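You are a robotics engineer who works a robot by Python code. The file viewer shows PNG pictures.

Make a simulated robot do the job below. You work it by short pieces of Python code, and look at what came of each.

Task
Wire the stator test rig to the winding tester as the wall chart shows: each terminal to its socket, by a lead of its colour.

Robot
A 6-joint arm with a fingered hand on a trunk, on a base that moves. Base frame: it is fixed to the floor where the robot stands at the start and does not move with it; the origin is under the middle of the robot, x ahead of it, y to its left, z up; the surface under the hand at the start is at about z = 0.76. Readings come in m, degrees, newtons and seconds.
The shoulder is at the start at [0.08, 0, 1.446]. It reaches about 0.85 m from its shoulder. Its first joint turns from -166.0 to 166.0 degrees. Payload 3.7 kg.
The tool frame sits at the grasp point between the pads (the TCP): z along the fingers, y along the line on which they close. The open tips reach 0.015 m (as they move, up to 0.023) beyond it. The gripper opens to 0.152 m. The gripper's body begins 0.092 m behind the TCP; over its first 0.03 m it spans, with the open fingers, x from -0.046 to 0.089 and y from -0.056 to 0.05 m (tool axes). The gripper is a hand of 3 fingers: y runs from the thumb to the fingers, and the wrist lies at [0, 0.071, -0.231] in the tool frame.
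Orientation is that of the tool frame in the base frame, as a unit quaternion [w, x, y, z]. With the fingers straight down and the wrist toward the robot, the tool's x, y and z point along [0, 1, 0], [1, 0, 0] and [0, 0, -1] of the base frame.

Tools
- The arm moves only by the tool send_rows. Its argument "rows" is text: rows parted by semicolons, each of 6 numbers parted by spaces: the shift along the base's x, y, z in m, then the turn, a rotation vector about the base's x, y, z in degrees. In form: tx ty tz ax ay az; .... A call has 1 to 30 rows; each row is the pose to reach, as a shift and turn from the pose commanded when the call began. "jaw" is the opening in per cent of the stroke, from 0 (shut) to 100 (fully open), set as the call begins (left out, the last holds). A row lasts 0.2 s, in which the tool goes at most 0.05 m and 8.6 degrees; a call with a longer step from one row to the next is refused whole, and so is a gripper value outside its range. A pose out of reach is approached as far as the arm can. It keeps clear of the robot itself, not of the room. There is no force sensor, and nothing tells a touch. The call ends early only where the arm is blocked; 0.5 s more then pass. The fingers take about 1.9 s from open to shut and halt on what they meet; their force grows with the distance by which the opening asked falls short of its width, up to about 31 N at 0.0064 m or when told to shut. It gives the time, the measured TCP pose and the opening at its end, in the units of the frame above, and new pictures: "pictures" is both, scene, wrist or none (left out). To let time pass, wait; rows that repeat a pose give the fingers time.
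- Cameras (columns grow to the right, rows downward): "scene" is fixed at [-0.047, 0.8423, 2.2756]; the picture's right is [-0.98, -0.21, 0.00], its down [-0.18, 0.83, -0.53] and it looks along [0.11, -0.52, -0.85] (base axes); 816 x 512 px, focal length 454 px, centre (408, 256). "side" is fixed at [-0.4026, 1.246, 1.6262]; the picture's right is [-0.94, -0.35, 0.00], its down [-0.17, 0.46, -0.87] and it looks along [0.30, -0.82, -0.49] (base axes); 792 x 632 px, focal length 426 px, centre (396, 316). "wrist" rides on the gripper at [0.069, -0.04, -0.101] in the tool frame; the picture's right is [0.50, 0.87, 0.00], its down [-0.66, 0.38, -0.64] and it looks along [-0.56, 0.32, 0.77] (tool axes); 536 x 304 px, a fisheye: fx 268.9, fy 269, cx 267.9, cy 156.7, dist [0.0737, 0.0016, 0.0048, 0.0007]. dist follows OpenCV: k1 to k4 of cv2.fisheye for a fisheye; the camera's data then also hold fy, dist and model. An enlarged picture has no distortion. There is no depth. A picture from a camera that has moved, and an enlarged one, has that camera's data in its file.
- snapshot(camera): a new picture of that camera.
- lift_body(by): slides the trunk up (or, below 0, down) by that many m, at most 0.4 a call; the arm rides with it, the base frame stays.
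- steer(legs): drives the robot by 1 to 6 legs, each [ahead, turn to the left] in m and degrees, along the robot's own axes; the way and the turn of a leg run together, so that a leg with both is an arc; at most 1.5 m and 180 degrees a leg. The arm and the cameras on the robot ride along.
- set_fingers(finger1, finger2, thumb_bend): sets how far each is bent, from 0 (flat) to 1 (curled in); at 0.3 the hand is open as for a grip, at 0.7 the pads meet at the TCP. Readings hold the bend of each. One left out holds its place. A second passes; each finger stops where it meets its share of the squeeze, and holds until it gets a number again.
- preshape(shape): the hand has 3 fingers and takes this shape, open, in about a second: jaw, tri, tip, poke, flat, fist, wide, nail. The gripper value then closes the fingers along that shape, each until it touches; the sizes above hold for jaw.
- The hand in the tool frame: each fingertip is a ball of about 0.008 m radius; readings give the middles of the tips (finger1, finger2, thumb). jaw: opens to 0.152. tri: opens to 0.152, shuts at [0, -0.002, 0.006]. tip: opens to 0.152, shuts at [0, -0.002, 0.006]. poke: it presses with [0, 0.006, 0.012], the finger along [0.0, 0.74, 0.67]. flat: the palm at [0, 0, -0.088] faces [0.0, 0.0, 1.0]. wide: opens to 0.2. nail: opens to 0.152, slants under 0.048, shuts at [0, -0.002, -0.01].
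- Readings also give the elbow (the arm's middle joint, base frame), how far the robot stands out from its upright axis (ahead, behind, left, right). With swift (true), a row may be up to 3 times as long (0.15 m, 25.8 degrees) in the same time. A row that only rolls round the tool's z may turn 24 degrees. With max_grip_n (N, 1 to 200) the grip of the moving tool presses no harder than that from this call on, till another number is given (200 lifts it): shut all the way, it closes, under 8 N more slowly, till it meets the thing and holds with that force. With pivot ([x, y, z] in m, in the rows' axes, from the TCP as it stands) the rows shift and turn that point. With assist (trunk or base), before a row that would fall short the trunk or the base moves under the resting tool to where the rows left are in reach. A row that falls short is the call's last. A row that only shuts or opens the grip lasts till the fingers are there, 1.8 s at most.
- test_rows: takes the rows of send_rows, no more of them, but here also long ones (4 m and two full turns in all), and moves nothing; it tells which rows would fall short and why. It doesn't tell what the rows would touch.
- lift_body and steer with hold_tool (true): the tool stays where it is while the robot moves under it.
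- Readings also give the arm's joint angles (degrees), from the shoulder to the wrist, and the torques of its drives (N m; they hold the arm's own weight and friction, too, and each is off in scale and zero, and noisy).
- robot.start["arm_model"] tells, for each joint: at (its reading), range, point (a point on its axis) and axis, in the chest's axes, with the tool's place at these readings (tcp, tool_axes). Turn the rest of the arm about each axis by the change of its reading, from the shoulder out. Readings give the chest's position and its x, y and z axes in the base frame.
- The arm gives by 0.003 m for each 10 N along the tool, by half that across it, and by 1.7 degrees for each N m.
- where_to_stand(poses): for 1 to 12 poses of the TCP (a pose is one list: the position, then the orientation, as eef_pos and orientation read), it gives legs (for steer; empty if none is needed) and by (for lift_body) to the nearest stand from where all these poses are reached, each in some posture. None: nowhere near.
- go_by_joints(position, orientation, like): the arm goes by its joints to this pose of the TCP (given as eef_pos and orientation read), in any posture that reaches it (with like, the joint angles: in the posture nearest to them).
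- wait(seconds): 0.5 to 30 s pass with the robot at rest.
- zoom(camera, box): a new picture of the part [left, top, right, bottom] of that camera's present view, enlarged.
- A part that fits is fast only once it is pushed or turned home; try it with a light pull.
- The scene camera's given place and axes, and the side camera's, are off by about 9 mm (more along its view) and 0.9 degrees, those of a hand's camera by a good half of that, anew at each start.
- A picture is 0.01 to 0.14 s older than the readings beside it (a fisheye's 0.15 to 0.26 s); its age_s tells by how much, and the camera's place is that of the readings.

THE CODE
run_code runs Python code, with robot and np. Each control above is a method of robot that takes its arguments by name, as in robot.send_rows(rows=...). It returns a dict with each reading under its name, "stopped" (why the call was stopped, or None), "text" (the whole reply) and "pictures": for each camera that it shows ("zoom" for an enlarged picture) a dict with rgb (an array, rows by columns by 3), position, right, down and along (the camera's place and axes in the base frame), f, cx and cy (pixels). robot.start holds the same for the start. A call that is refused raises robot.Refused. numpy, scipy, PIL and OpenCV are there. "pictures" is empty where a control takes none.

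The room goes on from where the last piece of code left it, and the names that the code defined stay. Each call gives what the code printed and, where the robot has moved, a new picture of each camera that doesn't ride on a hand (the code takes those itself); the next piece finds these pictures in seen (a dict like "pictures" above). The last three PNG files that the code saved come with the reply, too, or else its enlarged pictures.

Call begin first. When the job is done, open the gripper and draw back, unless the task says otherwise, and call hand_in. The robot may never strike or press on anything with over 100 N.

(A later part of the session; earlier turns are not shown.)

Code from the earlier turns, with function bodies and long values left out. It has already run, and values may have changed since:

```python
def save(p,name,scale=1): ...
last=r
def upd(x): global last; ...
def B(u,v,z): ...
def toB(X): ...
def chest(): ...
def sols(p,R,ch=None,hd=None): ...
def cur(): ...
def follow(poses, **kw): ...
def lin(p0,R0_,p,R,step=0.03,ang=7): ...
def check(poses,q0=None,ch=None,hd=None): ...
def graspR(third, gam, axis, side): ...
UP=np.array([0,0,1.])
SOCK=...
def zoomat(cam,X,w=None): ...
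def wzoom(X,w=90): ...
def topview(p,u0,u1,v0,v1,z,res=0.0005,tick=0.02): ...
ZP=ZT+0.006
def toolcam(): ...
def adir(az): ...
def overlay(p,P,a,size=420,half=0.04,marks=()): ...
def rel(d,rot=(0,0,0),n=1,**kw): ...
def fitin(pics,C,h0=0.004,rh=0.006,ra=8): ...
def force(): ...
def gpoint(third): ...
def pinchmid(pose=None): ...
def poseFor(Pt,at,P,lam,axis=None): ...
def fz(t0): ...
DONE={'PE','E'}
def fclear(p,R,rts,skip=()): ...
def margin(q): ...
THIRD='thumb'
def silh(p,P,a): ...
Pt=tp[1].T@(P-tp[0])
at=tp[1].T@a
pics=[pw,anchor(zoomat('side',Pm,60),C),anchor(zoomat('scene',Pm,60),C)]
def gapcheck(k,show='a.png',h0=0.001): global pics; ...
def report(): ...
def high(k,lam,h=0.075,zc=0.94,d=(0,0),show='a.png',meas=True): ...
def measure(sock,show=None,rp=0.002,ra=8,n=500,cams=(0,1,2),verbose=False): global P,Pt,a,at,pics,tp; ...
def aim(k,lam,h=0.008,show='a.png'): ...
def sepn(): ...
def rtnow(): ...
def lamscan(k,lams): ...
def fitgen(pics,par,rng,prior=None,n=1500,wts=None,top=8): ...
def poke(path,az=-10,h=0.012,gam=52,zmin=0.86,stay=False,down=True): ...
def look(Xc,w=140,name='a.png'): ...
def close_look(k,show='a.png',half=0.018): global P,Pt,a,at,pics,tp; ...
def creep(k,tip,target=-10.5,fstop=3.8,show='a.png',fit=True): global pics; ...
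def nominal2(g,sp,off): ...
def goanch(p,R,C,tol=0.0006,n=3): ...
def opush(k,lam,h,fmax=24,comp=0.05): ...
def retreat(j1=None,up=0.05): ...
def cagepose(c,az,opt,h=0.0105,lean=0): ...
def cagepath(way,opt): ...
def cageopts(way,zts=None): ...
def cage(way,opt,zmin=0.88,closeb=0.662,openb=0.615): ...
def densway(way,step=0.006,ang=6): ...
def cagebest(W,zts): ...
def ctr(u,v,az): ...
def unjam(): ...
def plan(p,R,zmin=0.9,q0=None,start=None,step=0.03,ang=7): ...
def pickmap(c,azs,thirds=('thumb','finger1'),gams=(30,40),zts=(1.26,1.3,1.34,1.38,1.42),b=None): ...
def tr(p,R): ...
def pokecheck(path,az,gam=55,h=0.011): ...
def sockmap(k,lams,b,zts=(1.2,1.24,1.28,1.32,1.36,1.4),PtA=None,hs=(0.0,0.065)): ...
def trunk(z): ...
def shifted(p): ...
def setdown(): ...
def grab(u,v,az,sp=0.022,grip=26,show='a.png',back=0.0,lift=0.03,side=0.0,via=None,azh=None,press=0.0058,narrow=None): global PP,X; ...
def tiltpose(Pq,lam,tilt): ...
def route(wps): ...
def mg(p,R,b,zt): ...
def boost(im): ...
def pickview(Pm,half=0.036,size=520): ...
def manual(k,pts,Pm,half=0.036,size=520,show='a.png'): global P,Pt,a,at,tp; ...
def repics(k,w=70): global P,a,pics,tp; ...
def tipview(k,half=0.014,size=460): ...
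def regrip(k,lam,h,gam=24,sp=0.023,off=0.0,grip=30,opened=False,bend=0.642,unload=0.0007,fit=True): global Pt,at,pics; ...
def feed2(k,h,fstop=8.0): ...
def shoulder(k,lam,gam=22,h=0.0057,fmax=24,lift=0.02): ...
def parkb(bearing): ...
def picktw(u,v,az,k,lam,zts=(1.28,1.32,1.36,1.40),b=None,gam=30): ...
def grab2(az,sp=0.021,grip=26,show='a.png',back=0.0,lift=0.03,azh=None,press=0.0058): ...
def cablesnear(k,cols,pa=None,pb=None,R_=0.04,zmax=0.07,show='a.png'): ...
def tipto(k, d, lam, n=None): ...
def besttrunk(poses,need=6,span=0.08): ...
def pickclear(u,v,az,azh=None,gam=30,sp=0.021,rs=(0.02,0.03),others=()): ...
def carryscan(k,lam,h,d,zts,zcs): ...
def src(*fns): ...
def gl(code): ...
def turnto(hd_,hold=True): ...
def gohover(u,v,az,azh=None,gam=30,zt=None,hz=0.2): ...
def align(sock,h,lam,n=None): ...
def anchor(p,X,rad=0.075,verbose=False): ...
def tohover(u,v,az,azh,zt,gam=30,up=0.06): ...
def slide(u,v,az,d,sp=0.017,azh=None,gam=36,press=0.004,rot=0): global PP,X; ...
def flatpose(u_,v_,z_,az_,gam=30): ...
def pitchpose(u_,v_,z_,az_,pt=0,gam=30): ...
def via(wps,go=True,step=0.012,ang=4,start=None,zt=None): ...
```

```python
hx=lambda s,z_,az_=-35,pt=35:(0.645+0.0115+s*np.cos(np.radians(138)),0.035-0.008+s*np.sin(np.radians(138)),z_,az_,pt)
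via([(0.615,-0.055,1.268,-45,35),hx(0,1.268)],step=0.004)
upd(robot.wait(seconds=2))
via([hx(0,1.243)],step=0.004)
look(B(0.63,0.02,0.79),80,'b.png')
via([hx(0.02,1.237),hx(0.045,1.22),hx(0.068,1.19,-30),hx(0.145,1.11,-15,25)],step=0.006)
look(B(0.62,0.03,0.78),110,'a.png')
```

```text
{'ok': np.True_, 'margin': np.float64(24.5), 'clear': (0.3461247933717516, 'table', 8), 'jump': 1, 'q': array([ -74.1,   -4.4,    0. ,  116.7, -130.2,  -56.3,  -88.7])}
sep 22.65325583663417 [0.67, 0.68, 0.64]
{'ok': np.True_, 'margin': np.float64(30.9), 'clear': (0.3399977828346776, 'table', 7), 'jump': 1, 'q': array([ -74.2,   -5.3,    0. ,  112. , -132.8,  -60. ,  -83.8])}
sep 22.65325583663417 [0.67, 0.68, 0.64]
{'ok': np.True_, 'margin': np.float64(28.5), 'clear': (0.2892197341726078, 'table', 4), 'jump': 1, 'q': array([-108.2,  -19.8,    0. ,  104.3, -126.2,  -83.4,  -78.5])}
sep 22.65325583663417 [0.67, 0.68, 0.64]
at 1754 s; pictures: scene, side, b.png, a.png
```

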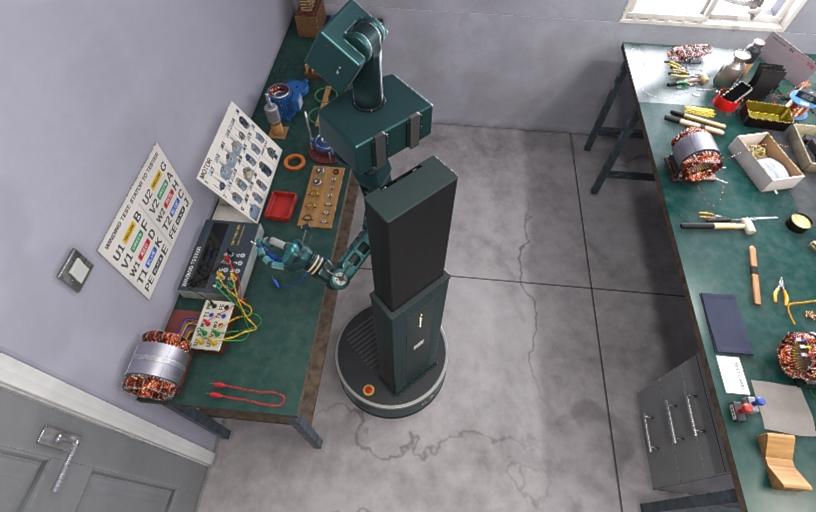

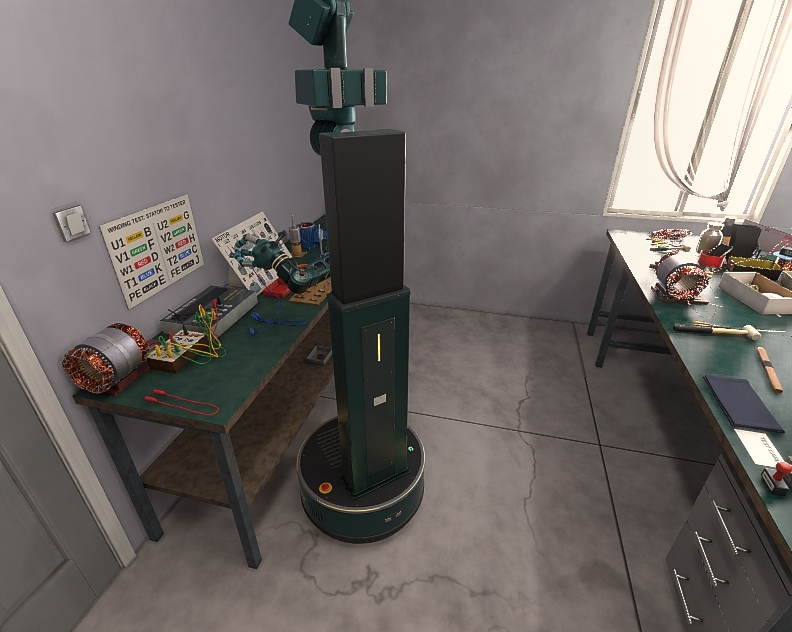

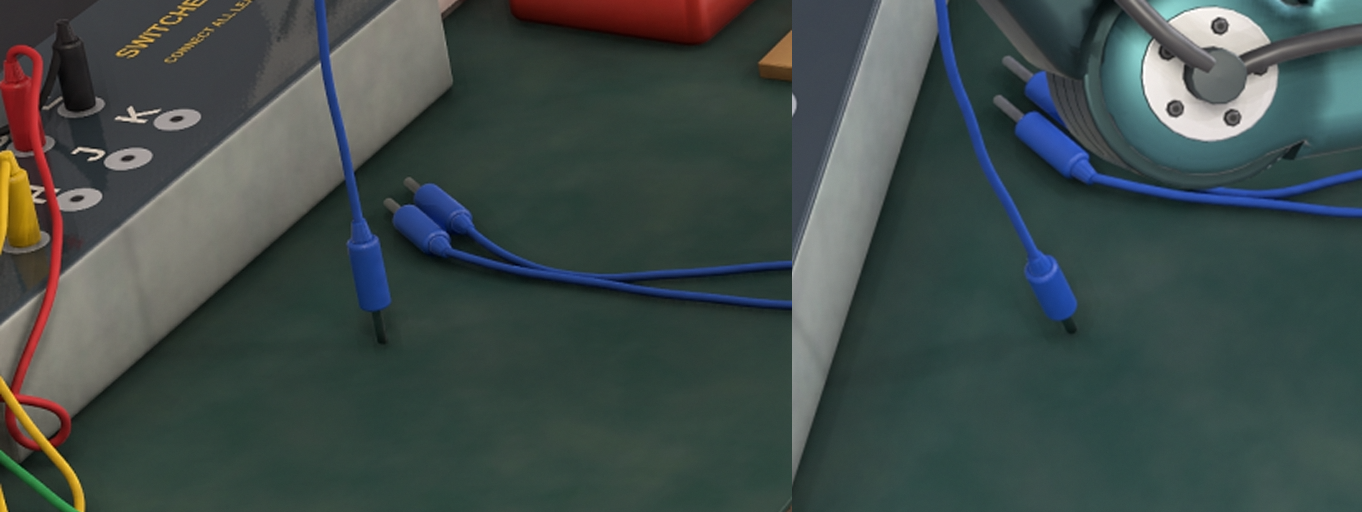

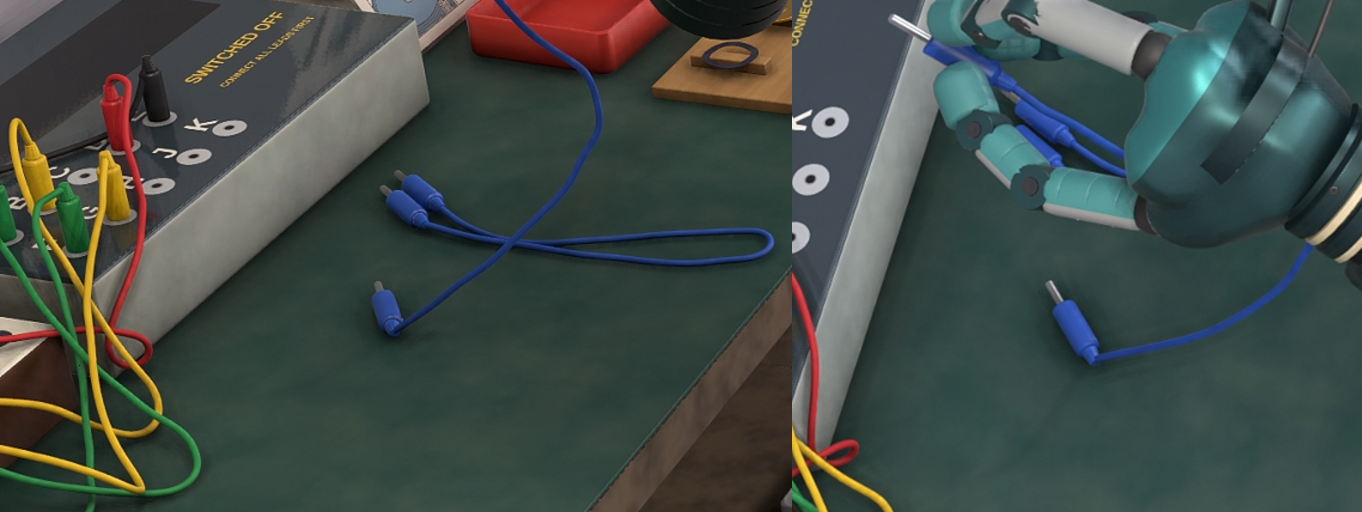

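```python
via([(0.58,0.23,1.02,0,0)],step=0.012)
upd(robot.lift_body(by=-0.09));upd(robot.wait(seconds=0.5))
print(chest()[0][2],toB(pinchmid()))
cablesnear('T1',['red','yellow','black'],show='b.png')
lamscan('T1',range(220,251,5))
carryscan('T1',231,0.05,(0.002,0.0),(1.34,1.36,1.38),(0.91,0.925))
look(B(0.66,0.12,0.78),130,'a.png')
```

```text
{'ok': np.True_, 'margin': np.float64(32.2), 'clear': (0.2778363777978922, 'table', 0), 'jump': 2, 'q': array([-106.7,  -11.8,    0. ,  101.5, -101.5,  -62.1,  -84.3])}
sep 22.65325583663417 [0.67, 0.68, 0.64]
1.3759 [0.5868 0.2299 0.933 ]
T1 red nearest [10. 21.  6.] n 2632
T1 black nearest [-15. -11.  40.] n 647
220 (2.2, 'PE') (4.9, 'PE') [11] [12]
225 (2.6, 'rig') (4.9, 'rig') [7] [13]
230 (2.6, 'rig') (4.9, 'rig') [0] [14]
235 (2.6, 'rig') (4.4, 'PE') [] [16]
240 (1.7, 'PE') (1.7, 'PE') [] [18]
245 (-1.1, 'PE') (-1.1, 'PE') [] [20]
250 (-3.9, 'PE') (-4.0, 'PE') [] [16]
1.34 [(0.91, np.float64(1.2), 4), (0.925, np.float64(-0.9), 4)]
1.36 [(0.91, np.float64(4.7), 3), (0.925, np.float64(2.4), 3)]
1.38 [(0.91, np.float64(8.2), 4), (0.925, np.float64(6.0), 3)]
target z 0.9001801633407567
at 1759 s; pictures: scene, side, b.png, a.png
```

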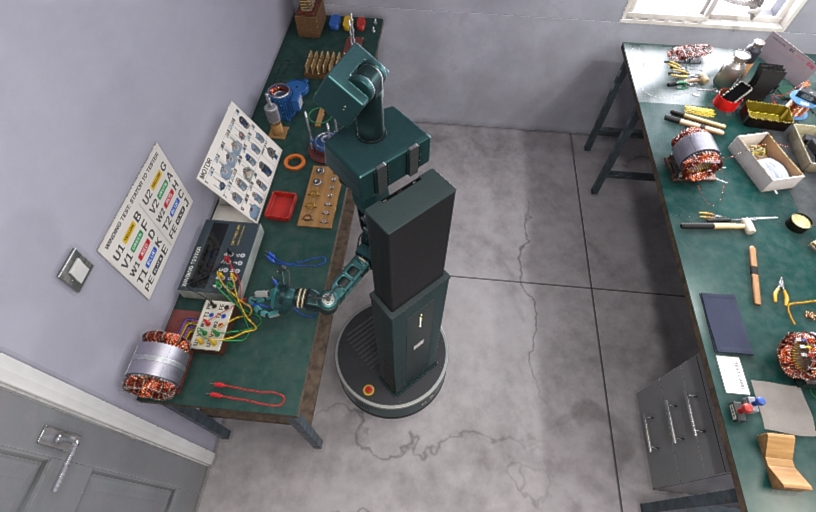

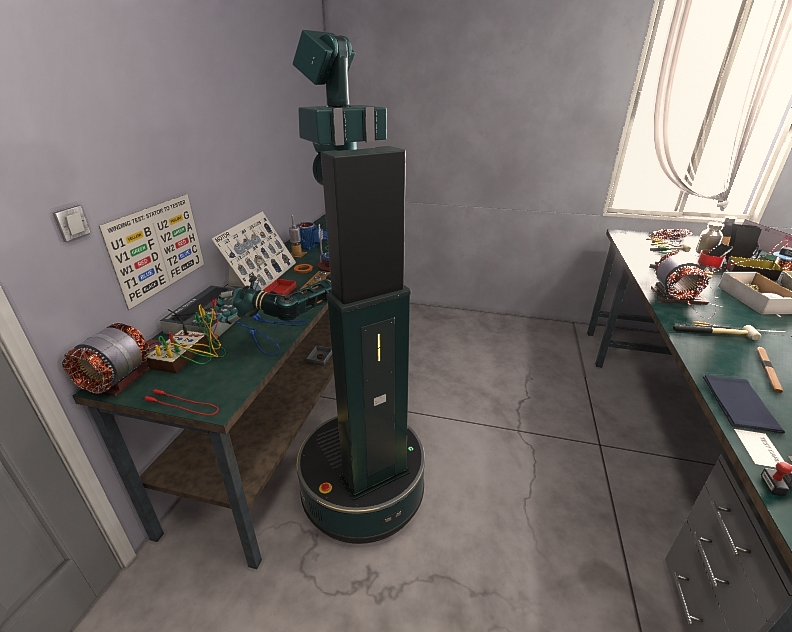

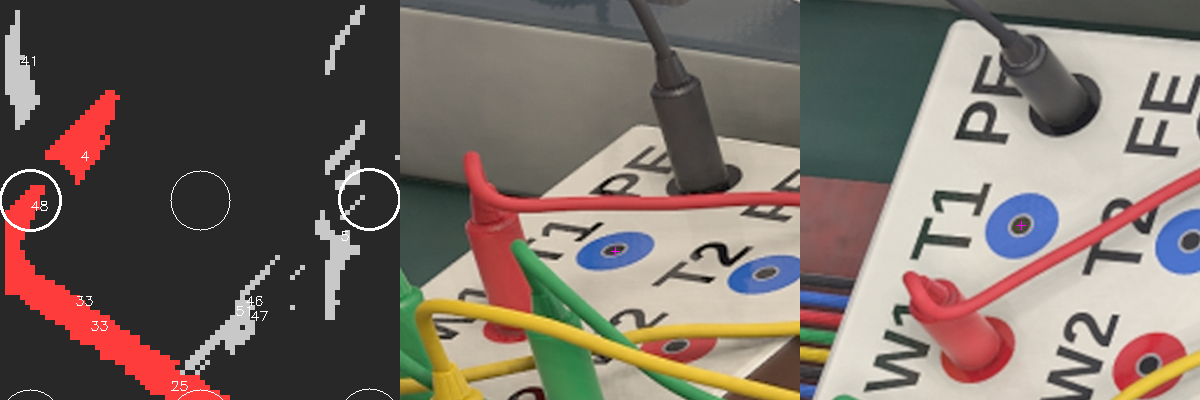

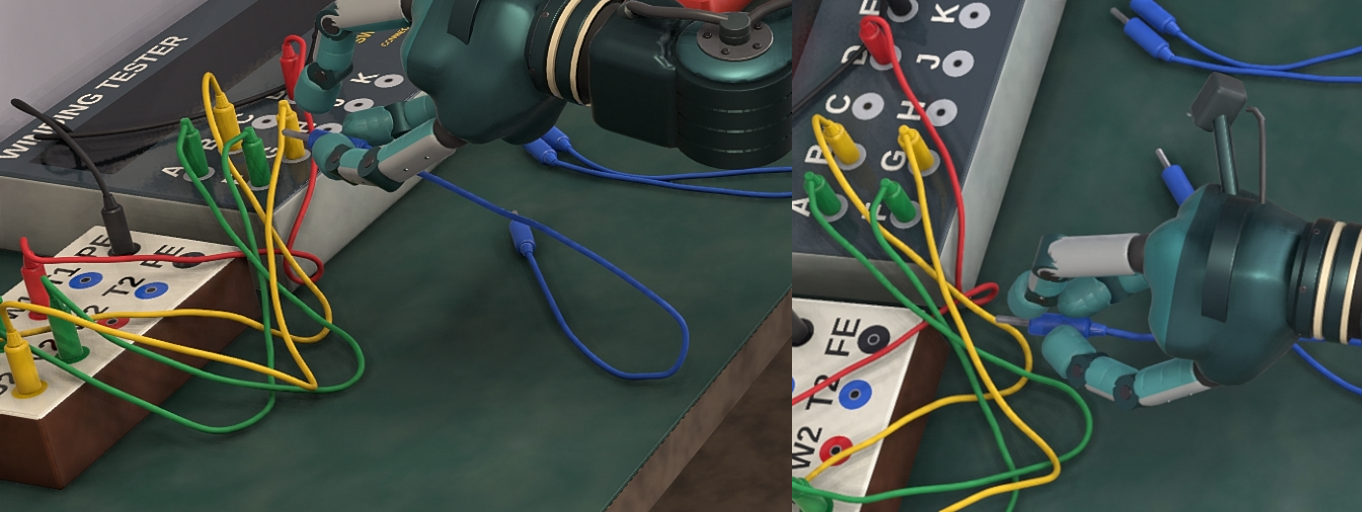

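```python
high('T1',231,h=0.052,zc=0.922,d=(0.0,0.0))
upd(robot.lift_body(by=-0.034));upd(robot.wait(seconds=0.5))
tip=measure('T1','a.png',rp=0.002,ra=5,n=400);report()
```

```text
carry twist 96 {'ok': np.True_, 'margin': np.float64(5.6), 'clear': (0.13041482537520296, 'tester', 0), 'jump': 5, 'q': array([ -60.5,   44. ,    0. ,   49.5,   -4.4, -100.9,  -36.9])}
path clear (30.9, 'PE')
[0.67, 0.68, 0.64] [-60.5, 43.8, 0.0, 49.8, -4.4, -101.0, -36.8]
T1 tip [-1.4 -4.1 51.2] tilt [-4.6 -9.2] sc 0.38 moved 2.8mm 10.2deg [1, 3, 7] [0.67, 0.68, 0.64]
gamma 41.5 yaw -3.1 sp 19.6 off 5.8 side 0.1
T1 tip [-1.7 -4.1 17.4] tilt [-4.6 -9. ] sc 0.41 moved 0.9mm 0.1deg [3, 3, 5] [0.67, 0.68, 0.64]
gamma 41.4 yaw -3.1 sp 20.4 off 6.0 side 0.4
at 1772 s; pictures: scene, side, a.png
```

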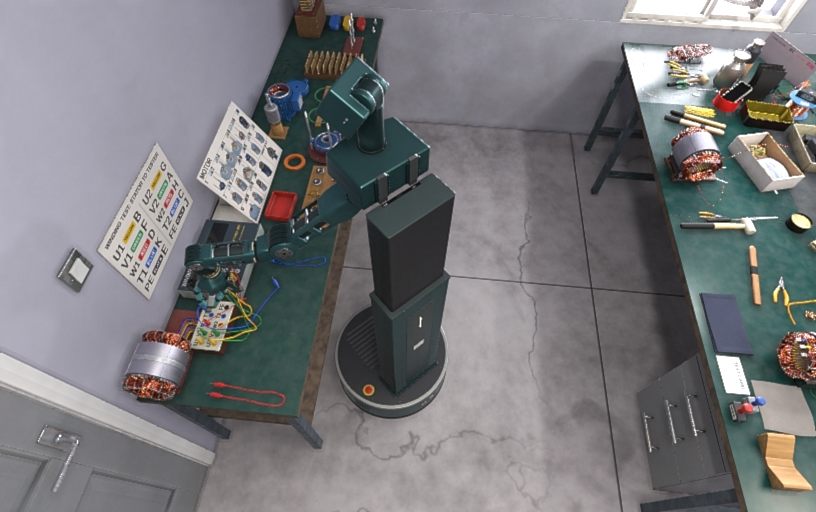

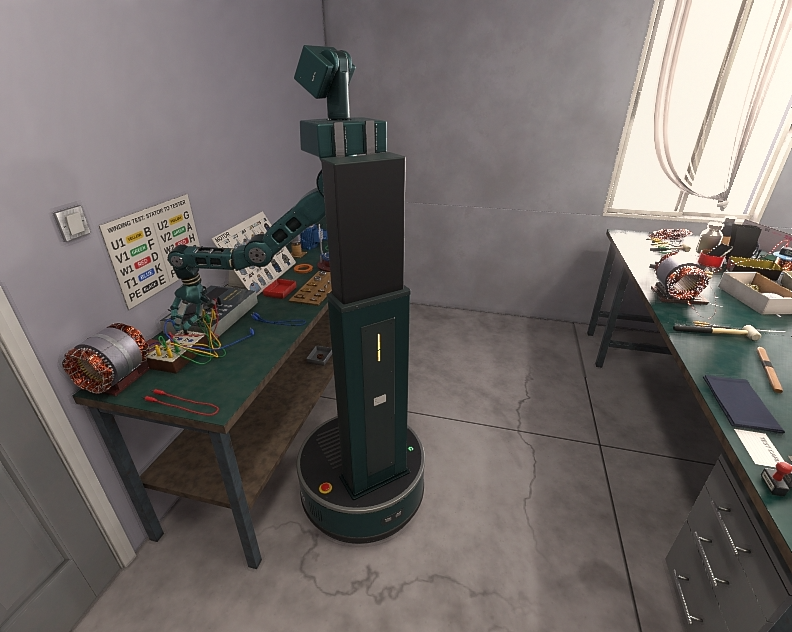

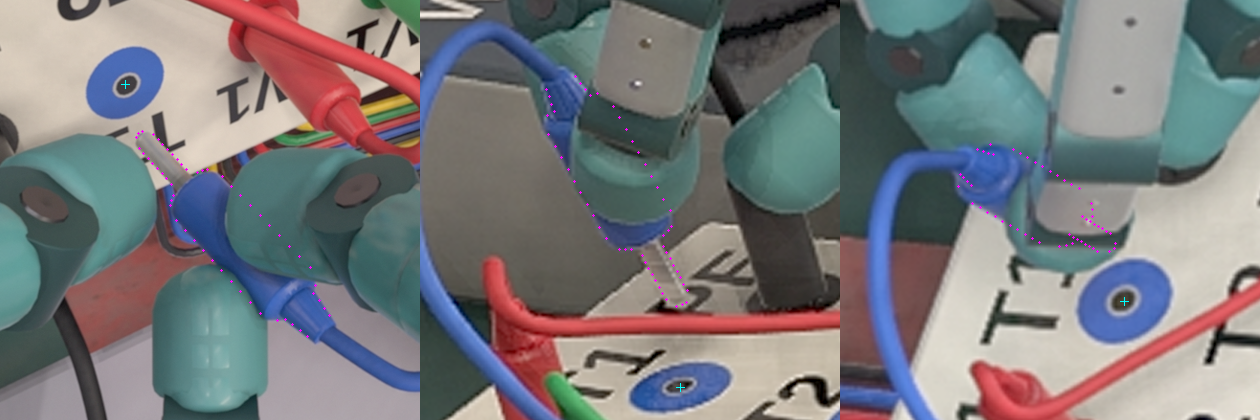

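```python
def lamscan2(k,lams,zts=None):
    ch_,hd_=chest()
    for lam in lams:
        p_,R_=poseFor(Pt,at,SOCK[k]+UP*0.013,lam)
        ms=[[max([round(margin(q)) for q in sols(p_+UP*dz,R_,np.r_[ch_[:2],z_],hd_) if q[5]<0],default=-1) for dz in (0,0.015)] for z_ in (zts or [ch_[2]])]
        print(lam,fclear(p_,R_,rtnow(),[k]),fclear(p_,R_,[0.0205]*3,[k]),ms)
lamscan2('T1',range(220,246,5),[1.34,1.37,1.40])
```

```text
220 (1.7, 'PE') (3.9, 'PE') [[20, 17], [28, 24], [20, 26]]
225 (2.9, 'PE') (4.7, 'rig') [[21, 18], [28, 25], [15, 22]]
230 (4.3, 'PE') (4.7, 'rig') [[23, 19], [24, 26], [8, 17]]
235 (3.0, 'PE') (2.9, 'PE') [[24, 21], [19, 25], [-1, 10]]
240 (0.3, 'PE') (0.3, 'PE') [[25, 22], [11, 19], [-1, -1]]
245 (-2.4, 'PE') (-2.4, 'PE') [[19, 24], [-1, 11], [-1, -1]]
at 1772 s; pictures: none, as the robot has not moved
```

```python
align('T1',0.02,230);tip=measure('T1',None,rp=0.002,ra=5,n=400)
tip=aim('T1',230,h=0.006);report()
rel(-B(tip[0],tip[1],tip[2]-3)*0.001,n=1)
tip=close_look('T1')
```

```text
T1 tip [-0.1 -0.8 19.9] tilt [-0.1 -0.2] sc 0.47 moved 1.3mm 0.3deg [2, 3, 6] [0.67, 0.68, 0.64]
T1 tip [-0.3  0.4  7.2] tilt [-0.1 -0.2] sc 0.42 moved 1.3mm 0.1deg [1, 3, 5] [0.67, 0.68, 0.64]
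gamma 41.8 yaw -3.0 sp 20.0 off 5.6 side -0.8
T1 close tip [ 0.2 -0.3  3.8] tilt [ 0.  -0.2] sc 0.40
at 1777 s; pictures: scene, side, a.png
```

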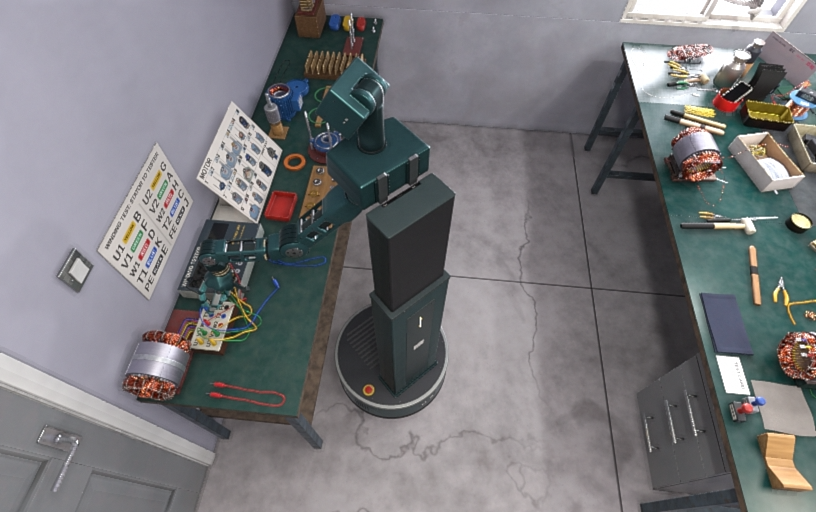

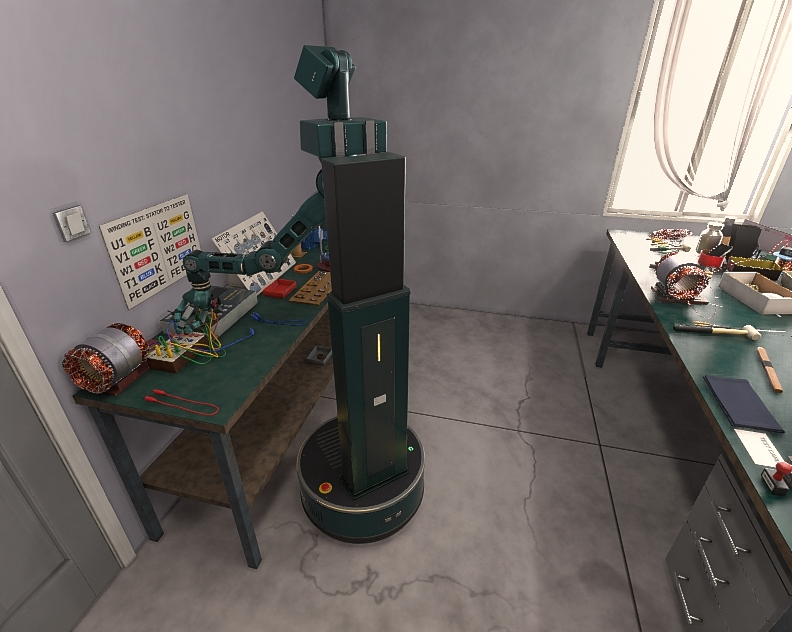

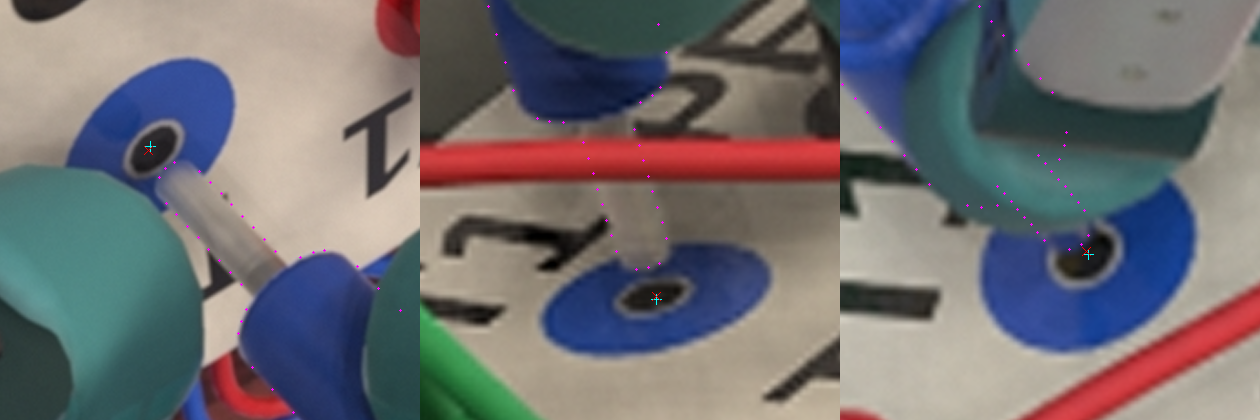

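```python
h=creep('T1',np.array([0.2,-0.3,3.8]),target=-5.5,fstop=3.0)
```

```text
creep ['-1.0/0.3N/21.9', '-2.4/0.3N/20.4']
gap 15.5 [-0.5 -0. ] 0.36
at 1779 s; pictures: scene, side, a.png
```

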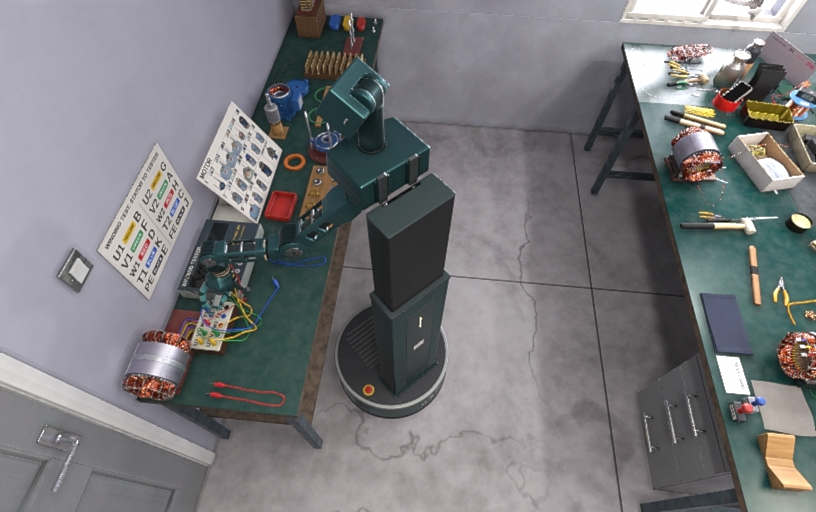

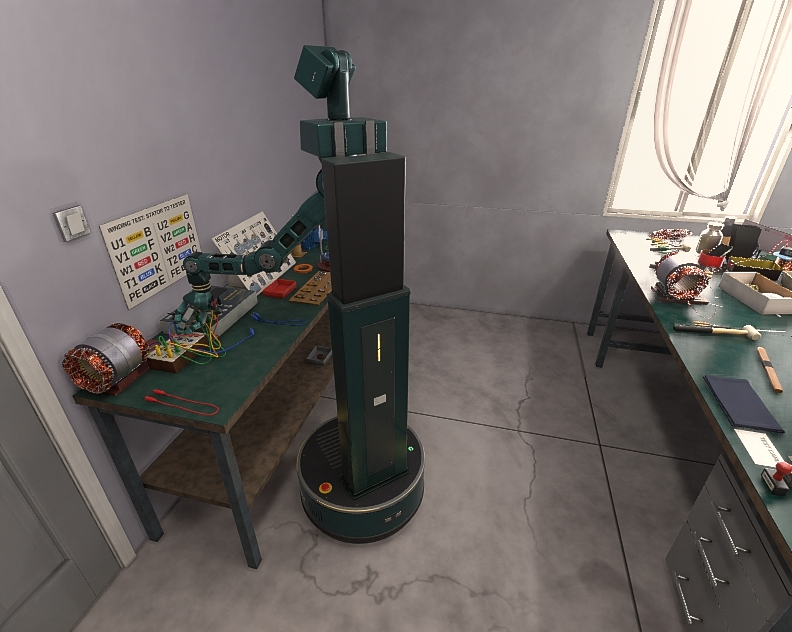

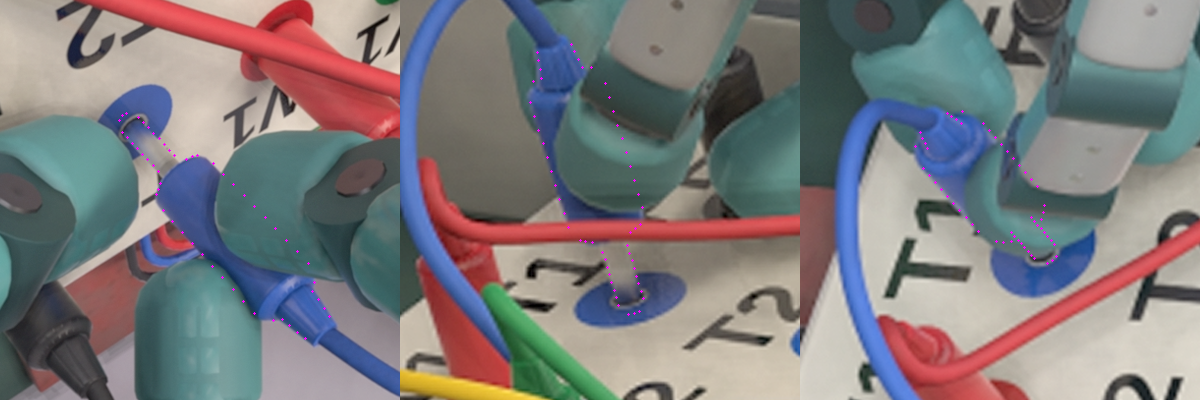

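```python
def creep2(k,h,steps=3,fstop=2.6,d=0.0015):
    global pics
    C=SOCK[k];upd(robot.wait(seconds=0.5));z0=np.mean([toolcam()[0][2],cur()[0][2]]);t0=force()[1];log=[]
    for i in range(steps):
        rel([0,0,-d],n=1);upd(robot.wait(seconds=0.5));dz=np.mean([toolcam()[0][2],cur()[0][2]])-z0;F=fz(t0);log.append('%.1f/%.1fN/%.1f'%((h+dz)*1000,F,sepn()))
        if F>fstop or sepn()<19.5 or h+dz<0.0125: break
    print(log);Pm=C+UP*0.02;pics=[anchor(p,C) for p in [wzoom(Pm,150),zoomat('side',Pm,60),zoomat('scene',Pm,60)]]
    h,t,sc,(P_,a_)=fitin(pics,C,h+dz,0.004,8);print('gap %.1f'%(h*1000),t.round(1),round(sc,2))
    save(np.hstack([overlay(p,P_,a_,400,0.035) for p in pics]),'a.png');return h
h=creep2('T1',h,steps=2)
```

```text
['13.7/2.1N/20.4', '12.4/3.1N/20.4']
gap 13.1 [-0.7  1.6] 0.38
at 1781 s; pictures: scene, side, a.png
```

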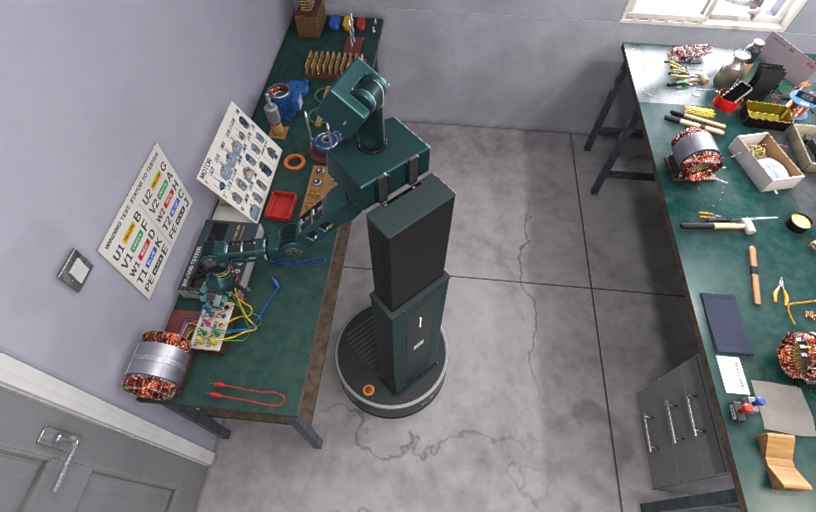

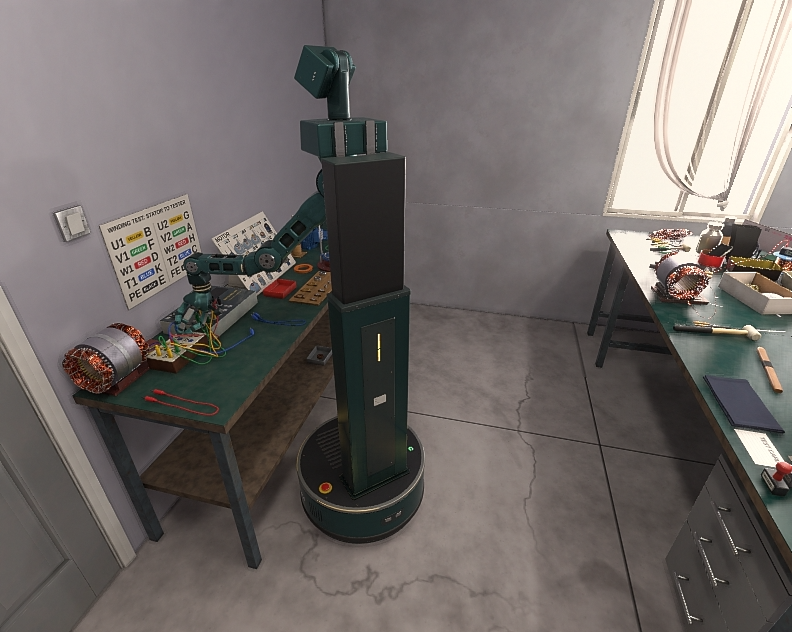

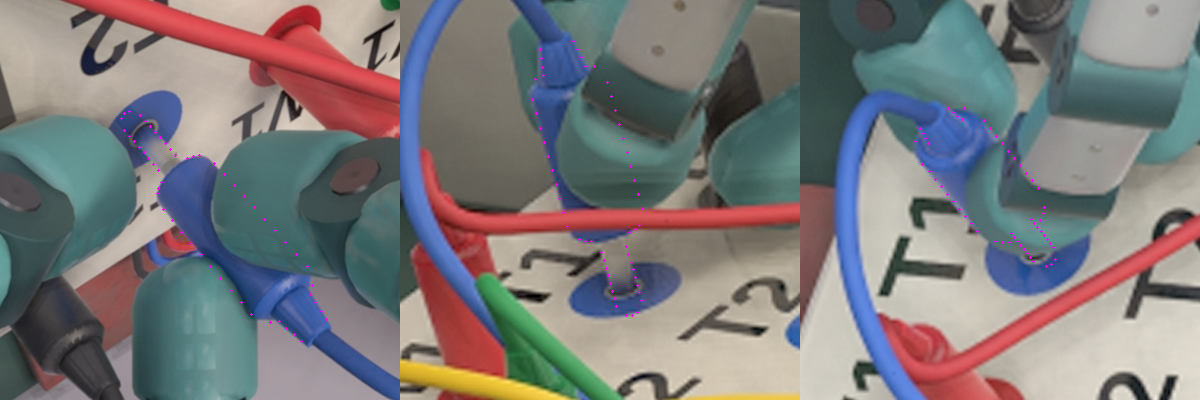

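```python
h=regrip('T1',230,h,gam=26,sp=0.022);print(h,sepn())
if sepn()>21:
    h=feed2('T1',h);print(h);g=gapcheck('T1',h0=h)
```

```text
gap 13.1 [-1.3 -3.2] 0.38
trunk 1.304 [-56.6, 37.2, 0.0, 62.4, 3.3, -100.4, -40.6]
clear (5.5, 'W1') (5.5, 'rig') 10.6
goanch [ 0.1  0.2 -0.2] 2
[0.67, 0.66, 0.64] sep 22.4
0.01306988756149977 22.418073066166947
feed ['-1.9/0.4N/22.4', '-4.7/0.7N/22.4', '-6.0/4.1N/22.4', '-8.0/7.0N/22.4', '-8.7/9.3N/22.8']
0.004368680707101868
T1 gap 5.0 [-0.7 -0.2] 0.22
at 1794 s; pictures: scene, side, b.png, a.png
```

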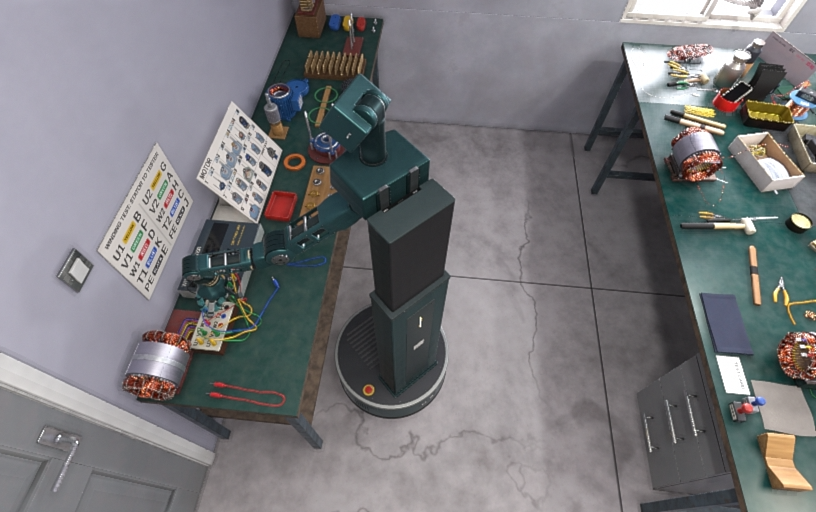

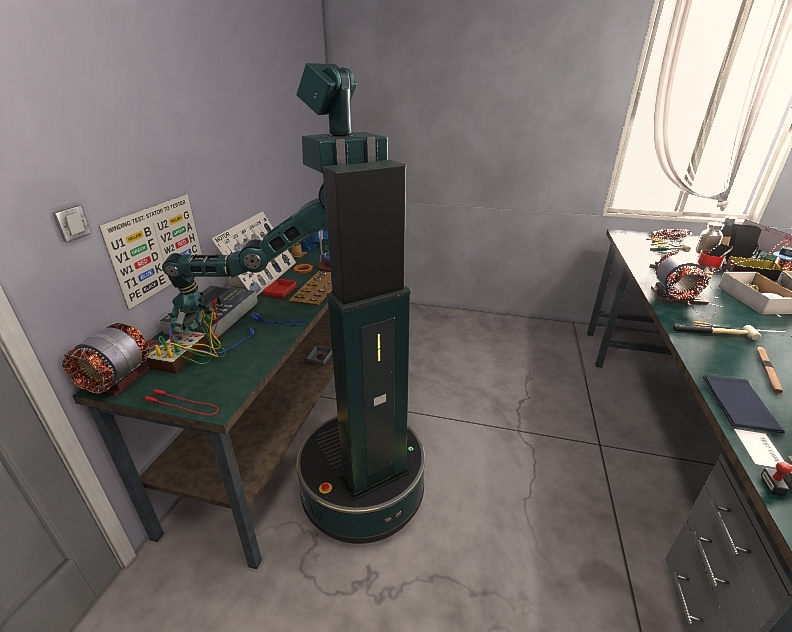

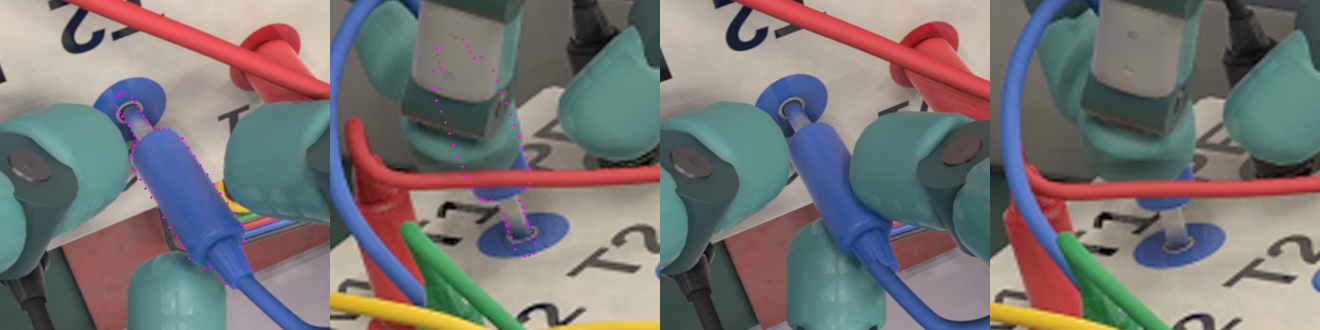

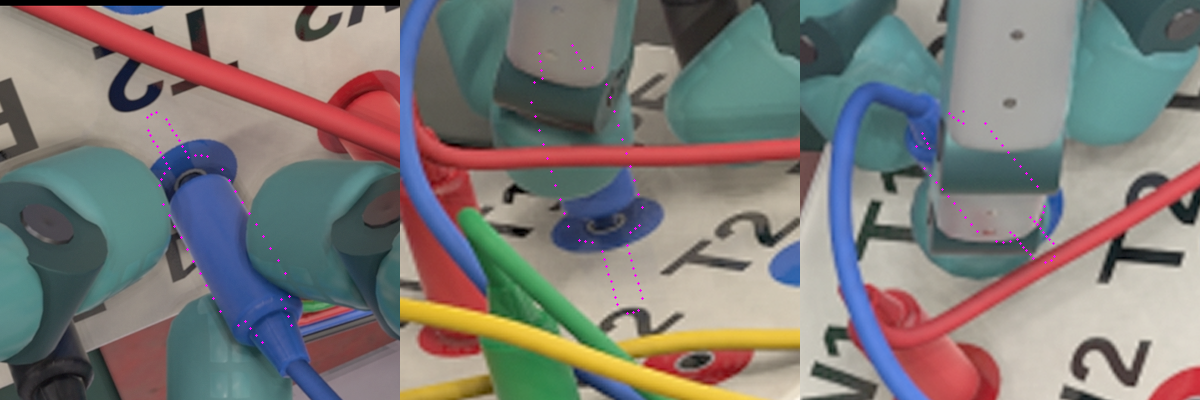

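```python
r=shoulder('T1',231)
```

```text
trunk 1.294 [-62.6, 48.6, 0.0, 45.2, -7.7, -105.1, -33.9]
clear (5.6, 'PE') (5.6, 'PE') 6.3
goanch [ 0.3  0.5 -0.6] 2
[0.7, 0.71, 0.64] sep 11.3
3:4N/-1.5/-0.1/14.1 6:7N/-1.7/0.2/14.1 9:10N/-4.1/-1.2/13.0 12:15N/-5.3/-0.4/15.3 15:18N/-6.2/0.3/13.8 18:26N/-5.9/0.2/13.8 21:33N/-6.4/0.6/13.8
drop 4.8, unloaded F 5.6 z -4.4 [[0.0062, 0.0028, 0.0059], [-0.0066, 0.0041, 0.0051], [0.0002, -0.021, 0.0061]]
T1 gap 0.8 [0.1 0.2] 0.3
at 1814 s; pictures: scene, side, b.png, a.png
```

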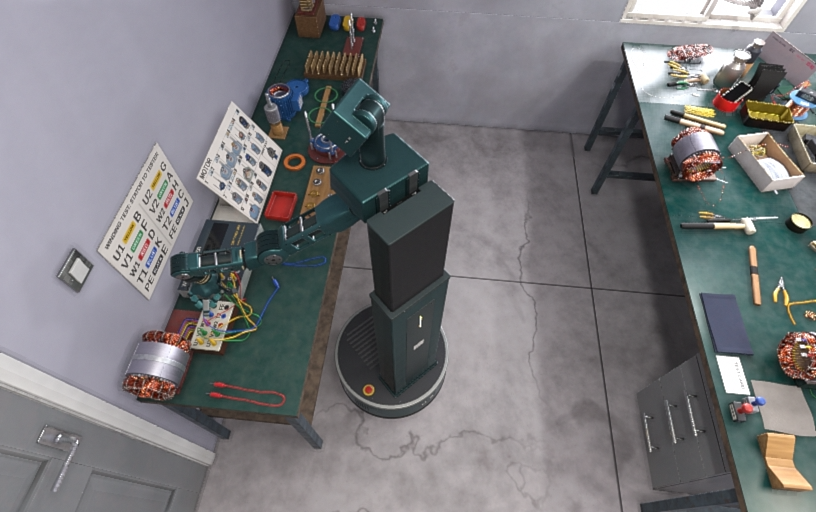

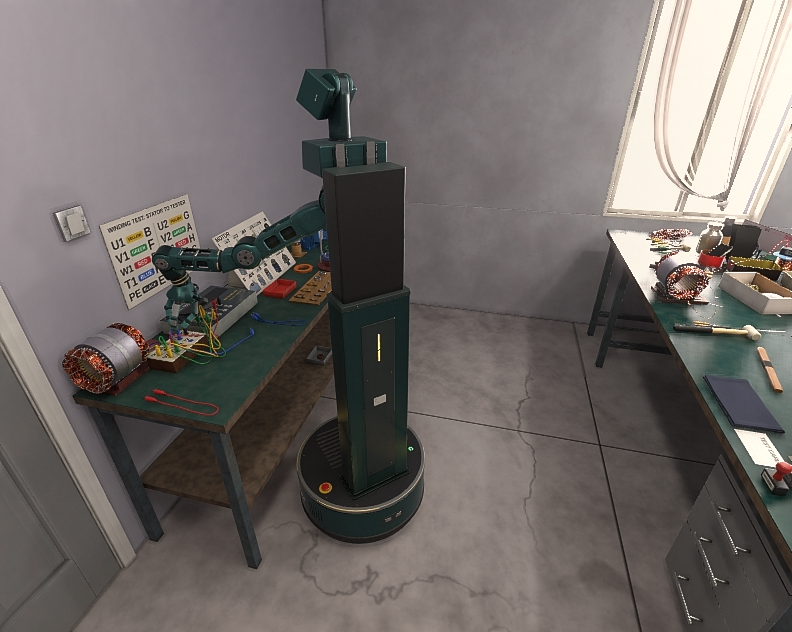

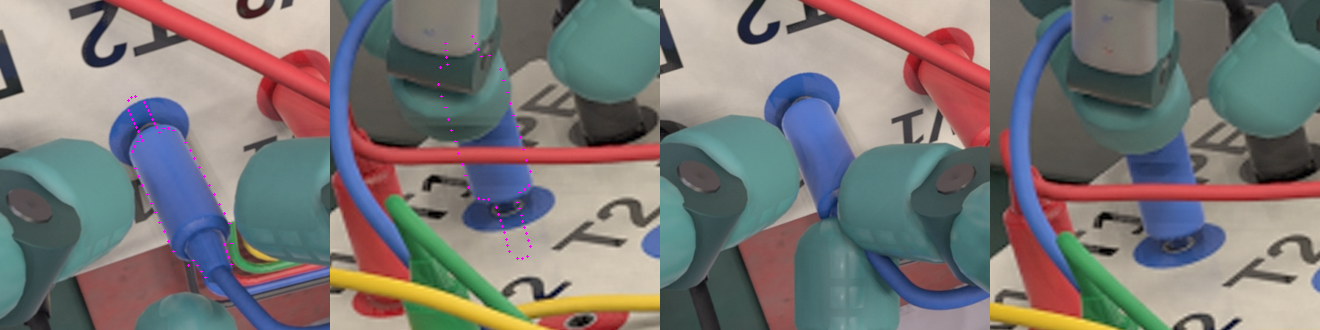

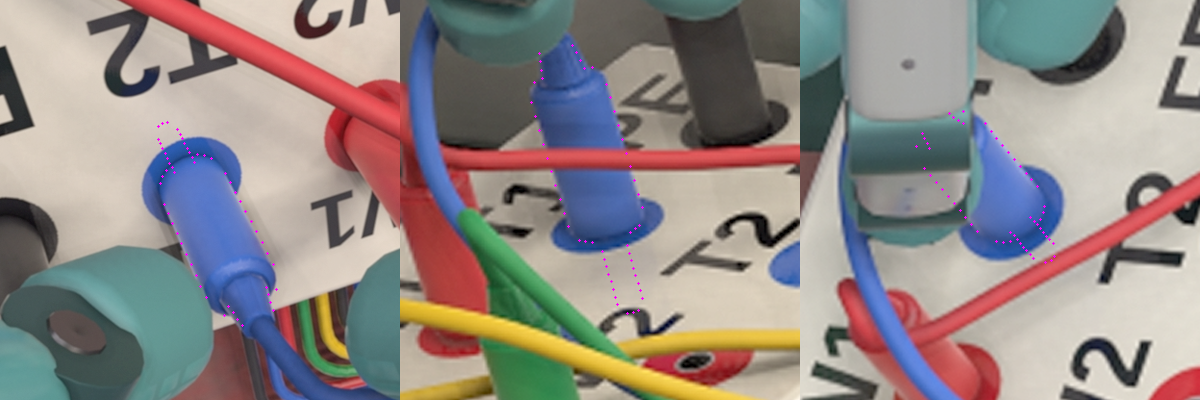

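```python
DONE.add('T1')
upd(robot.lift_body(by=0.09));parkb(-20)
s1,s2=look(B(0.68,0.12,0.78),150,'a.png')
save(topview(s2,0.50,0.80,-0.12,0.38,ZP),'b.png')
```

```text
at 1819 s; pictures: scene, side, a.png, b.png
```

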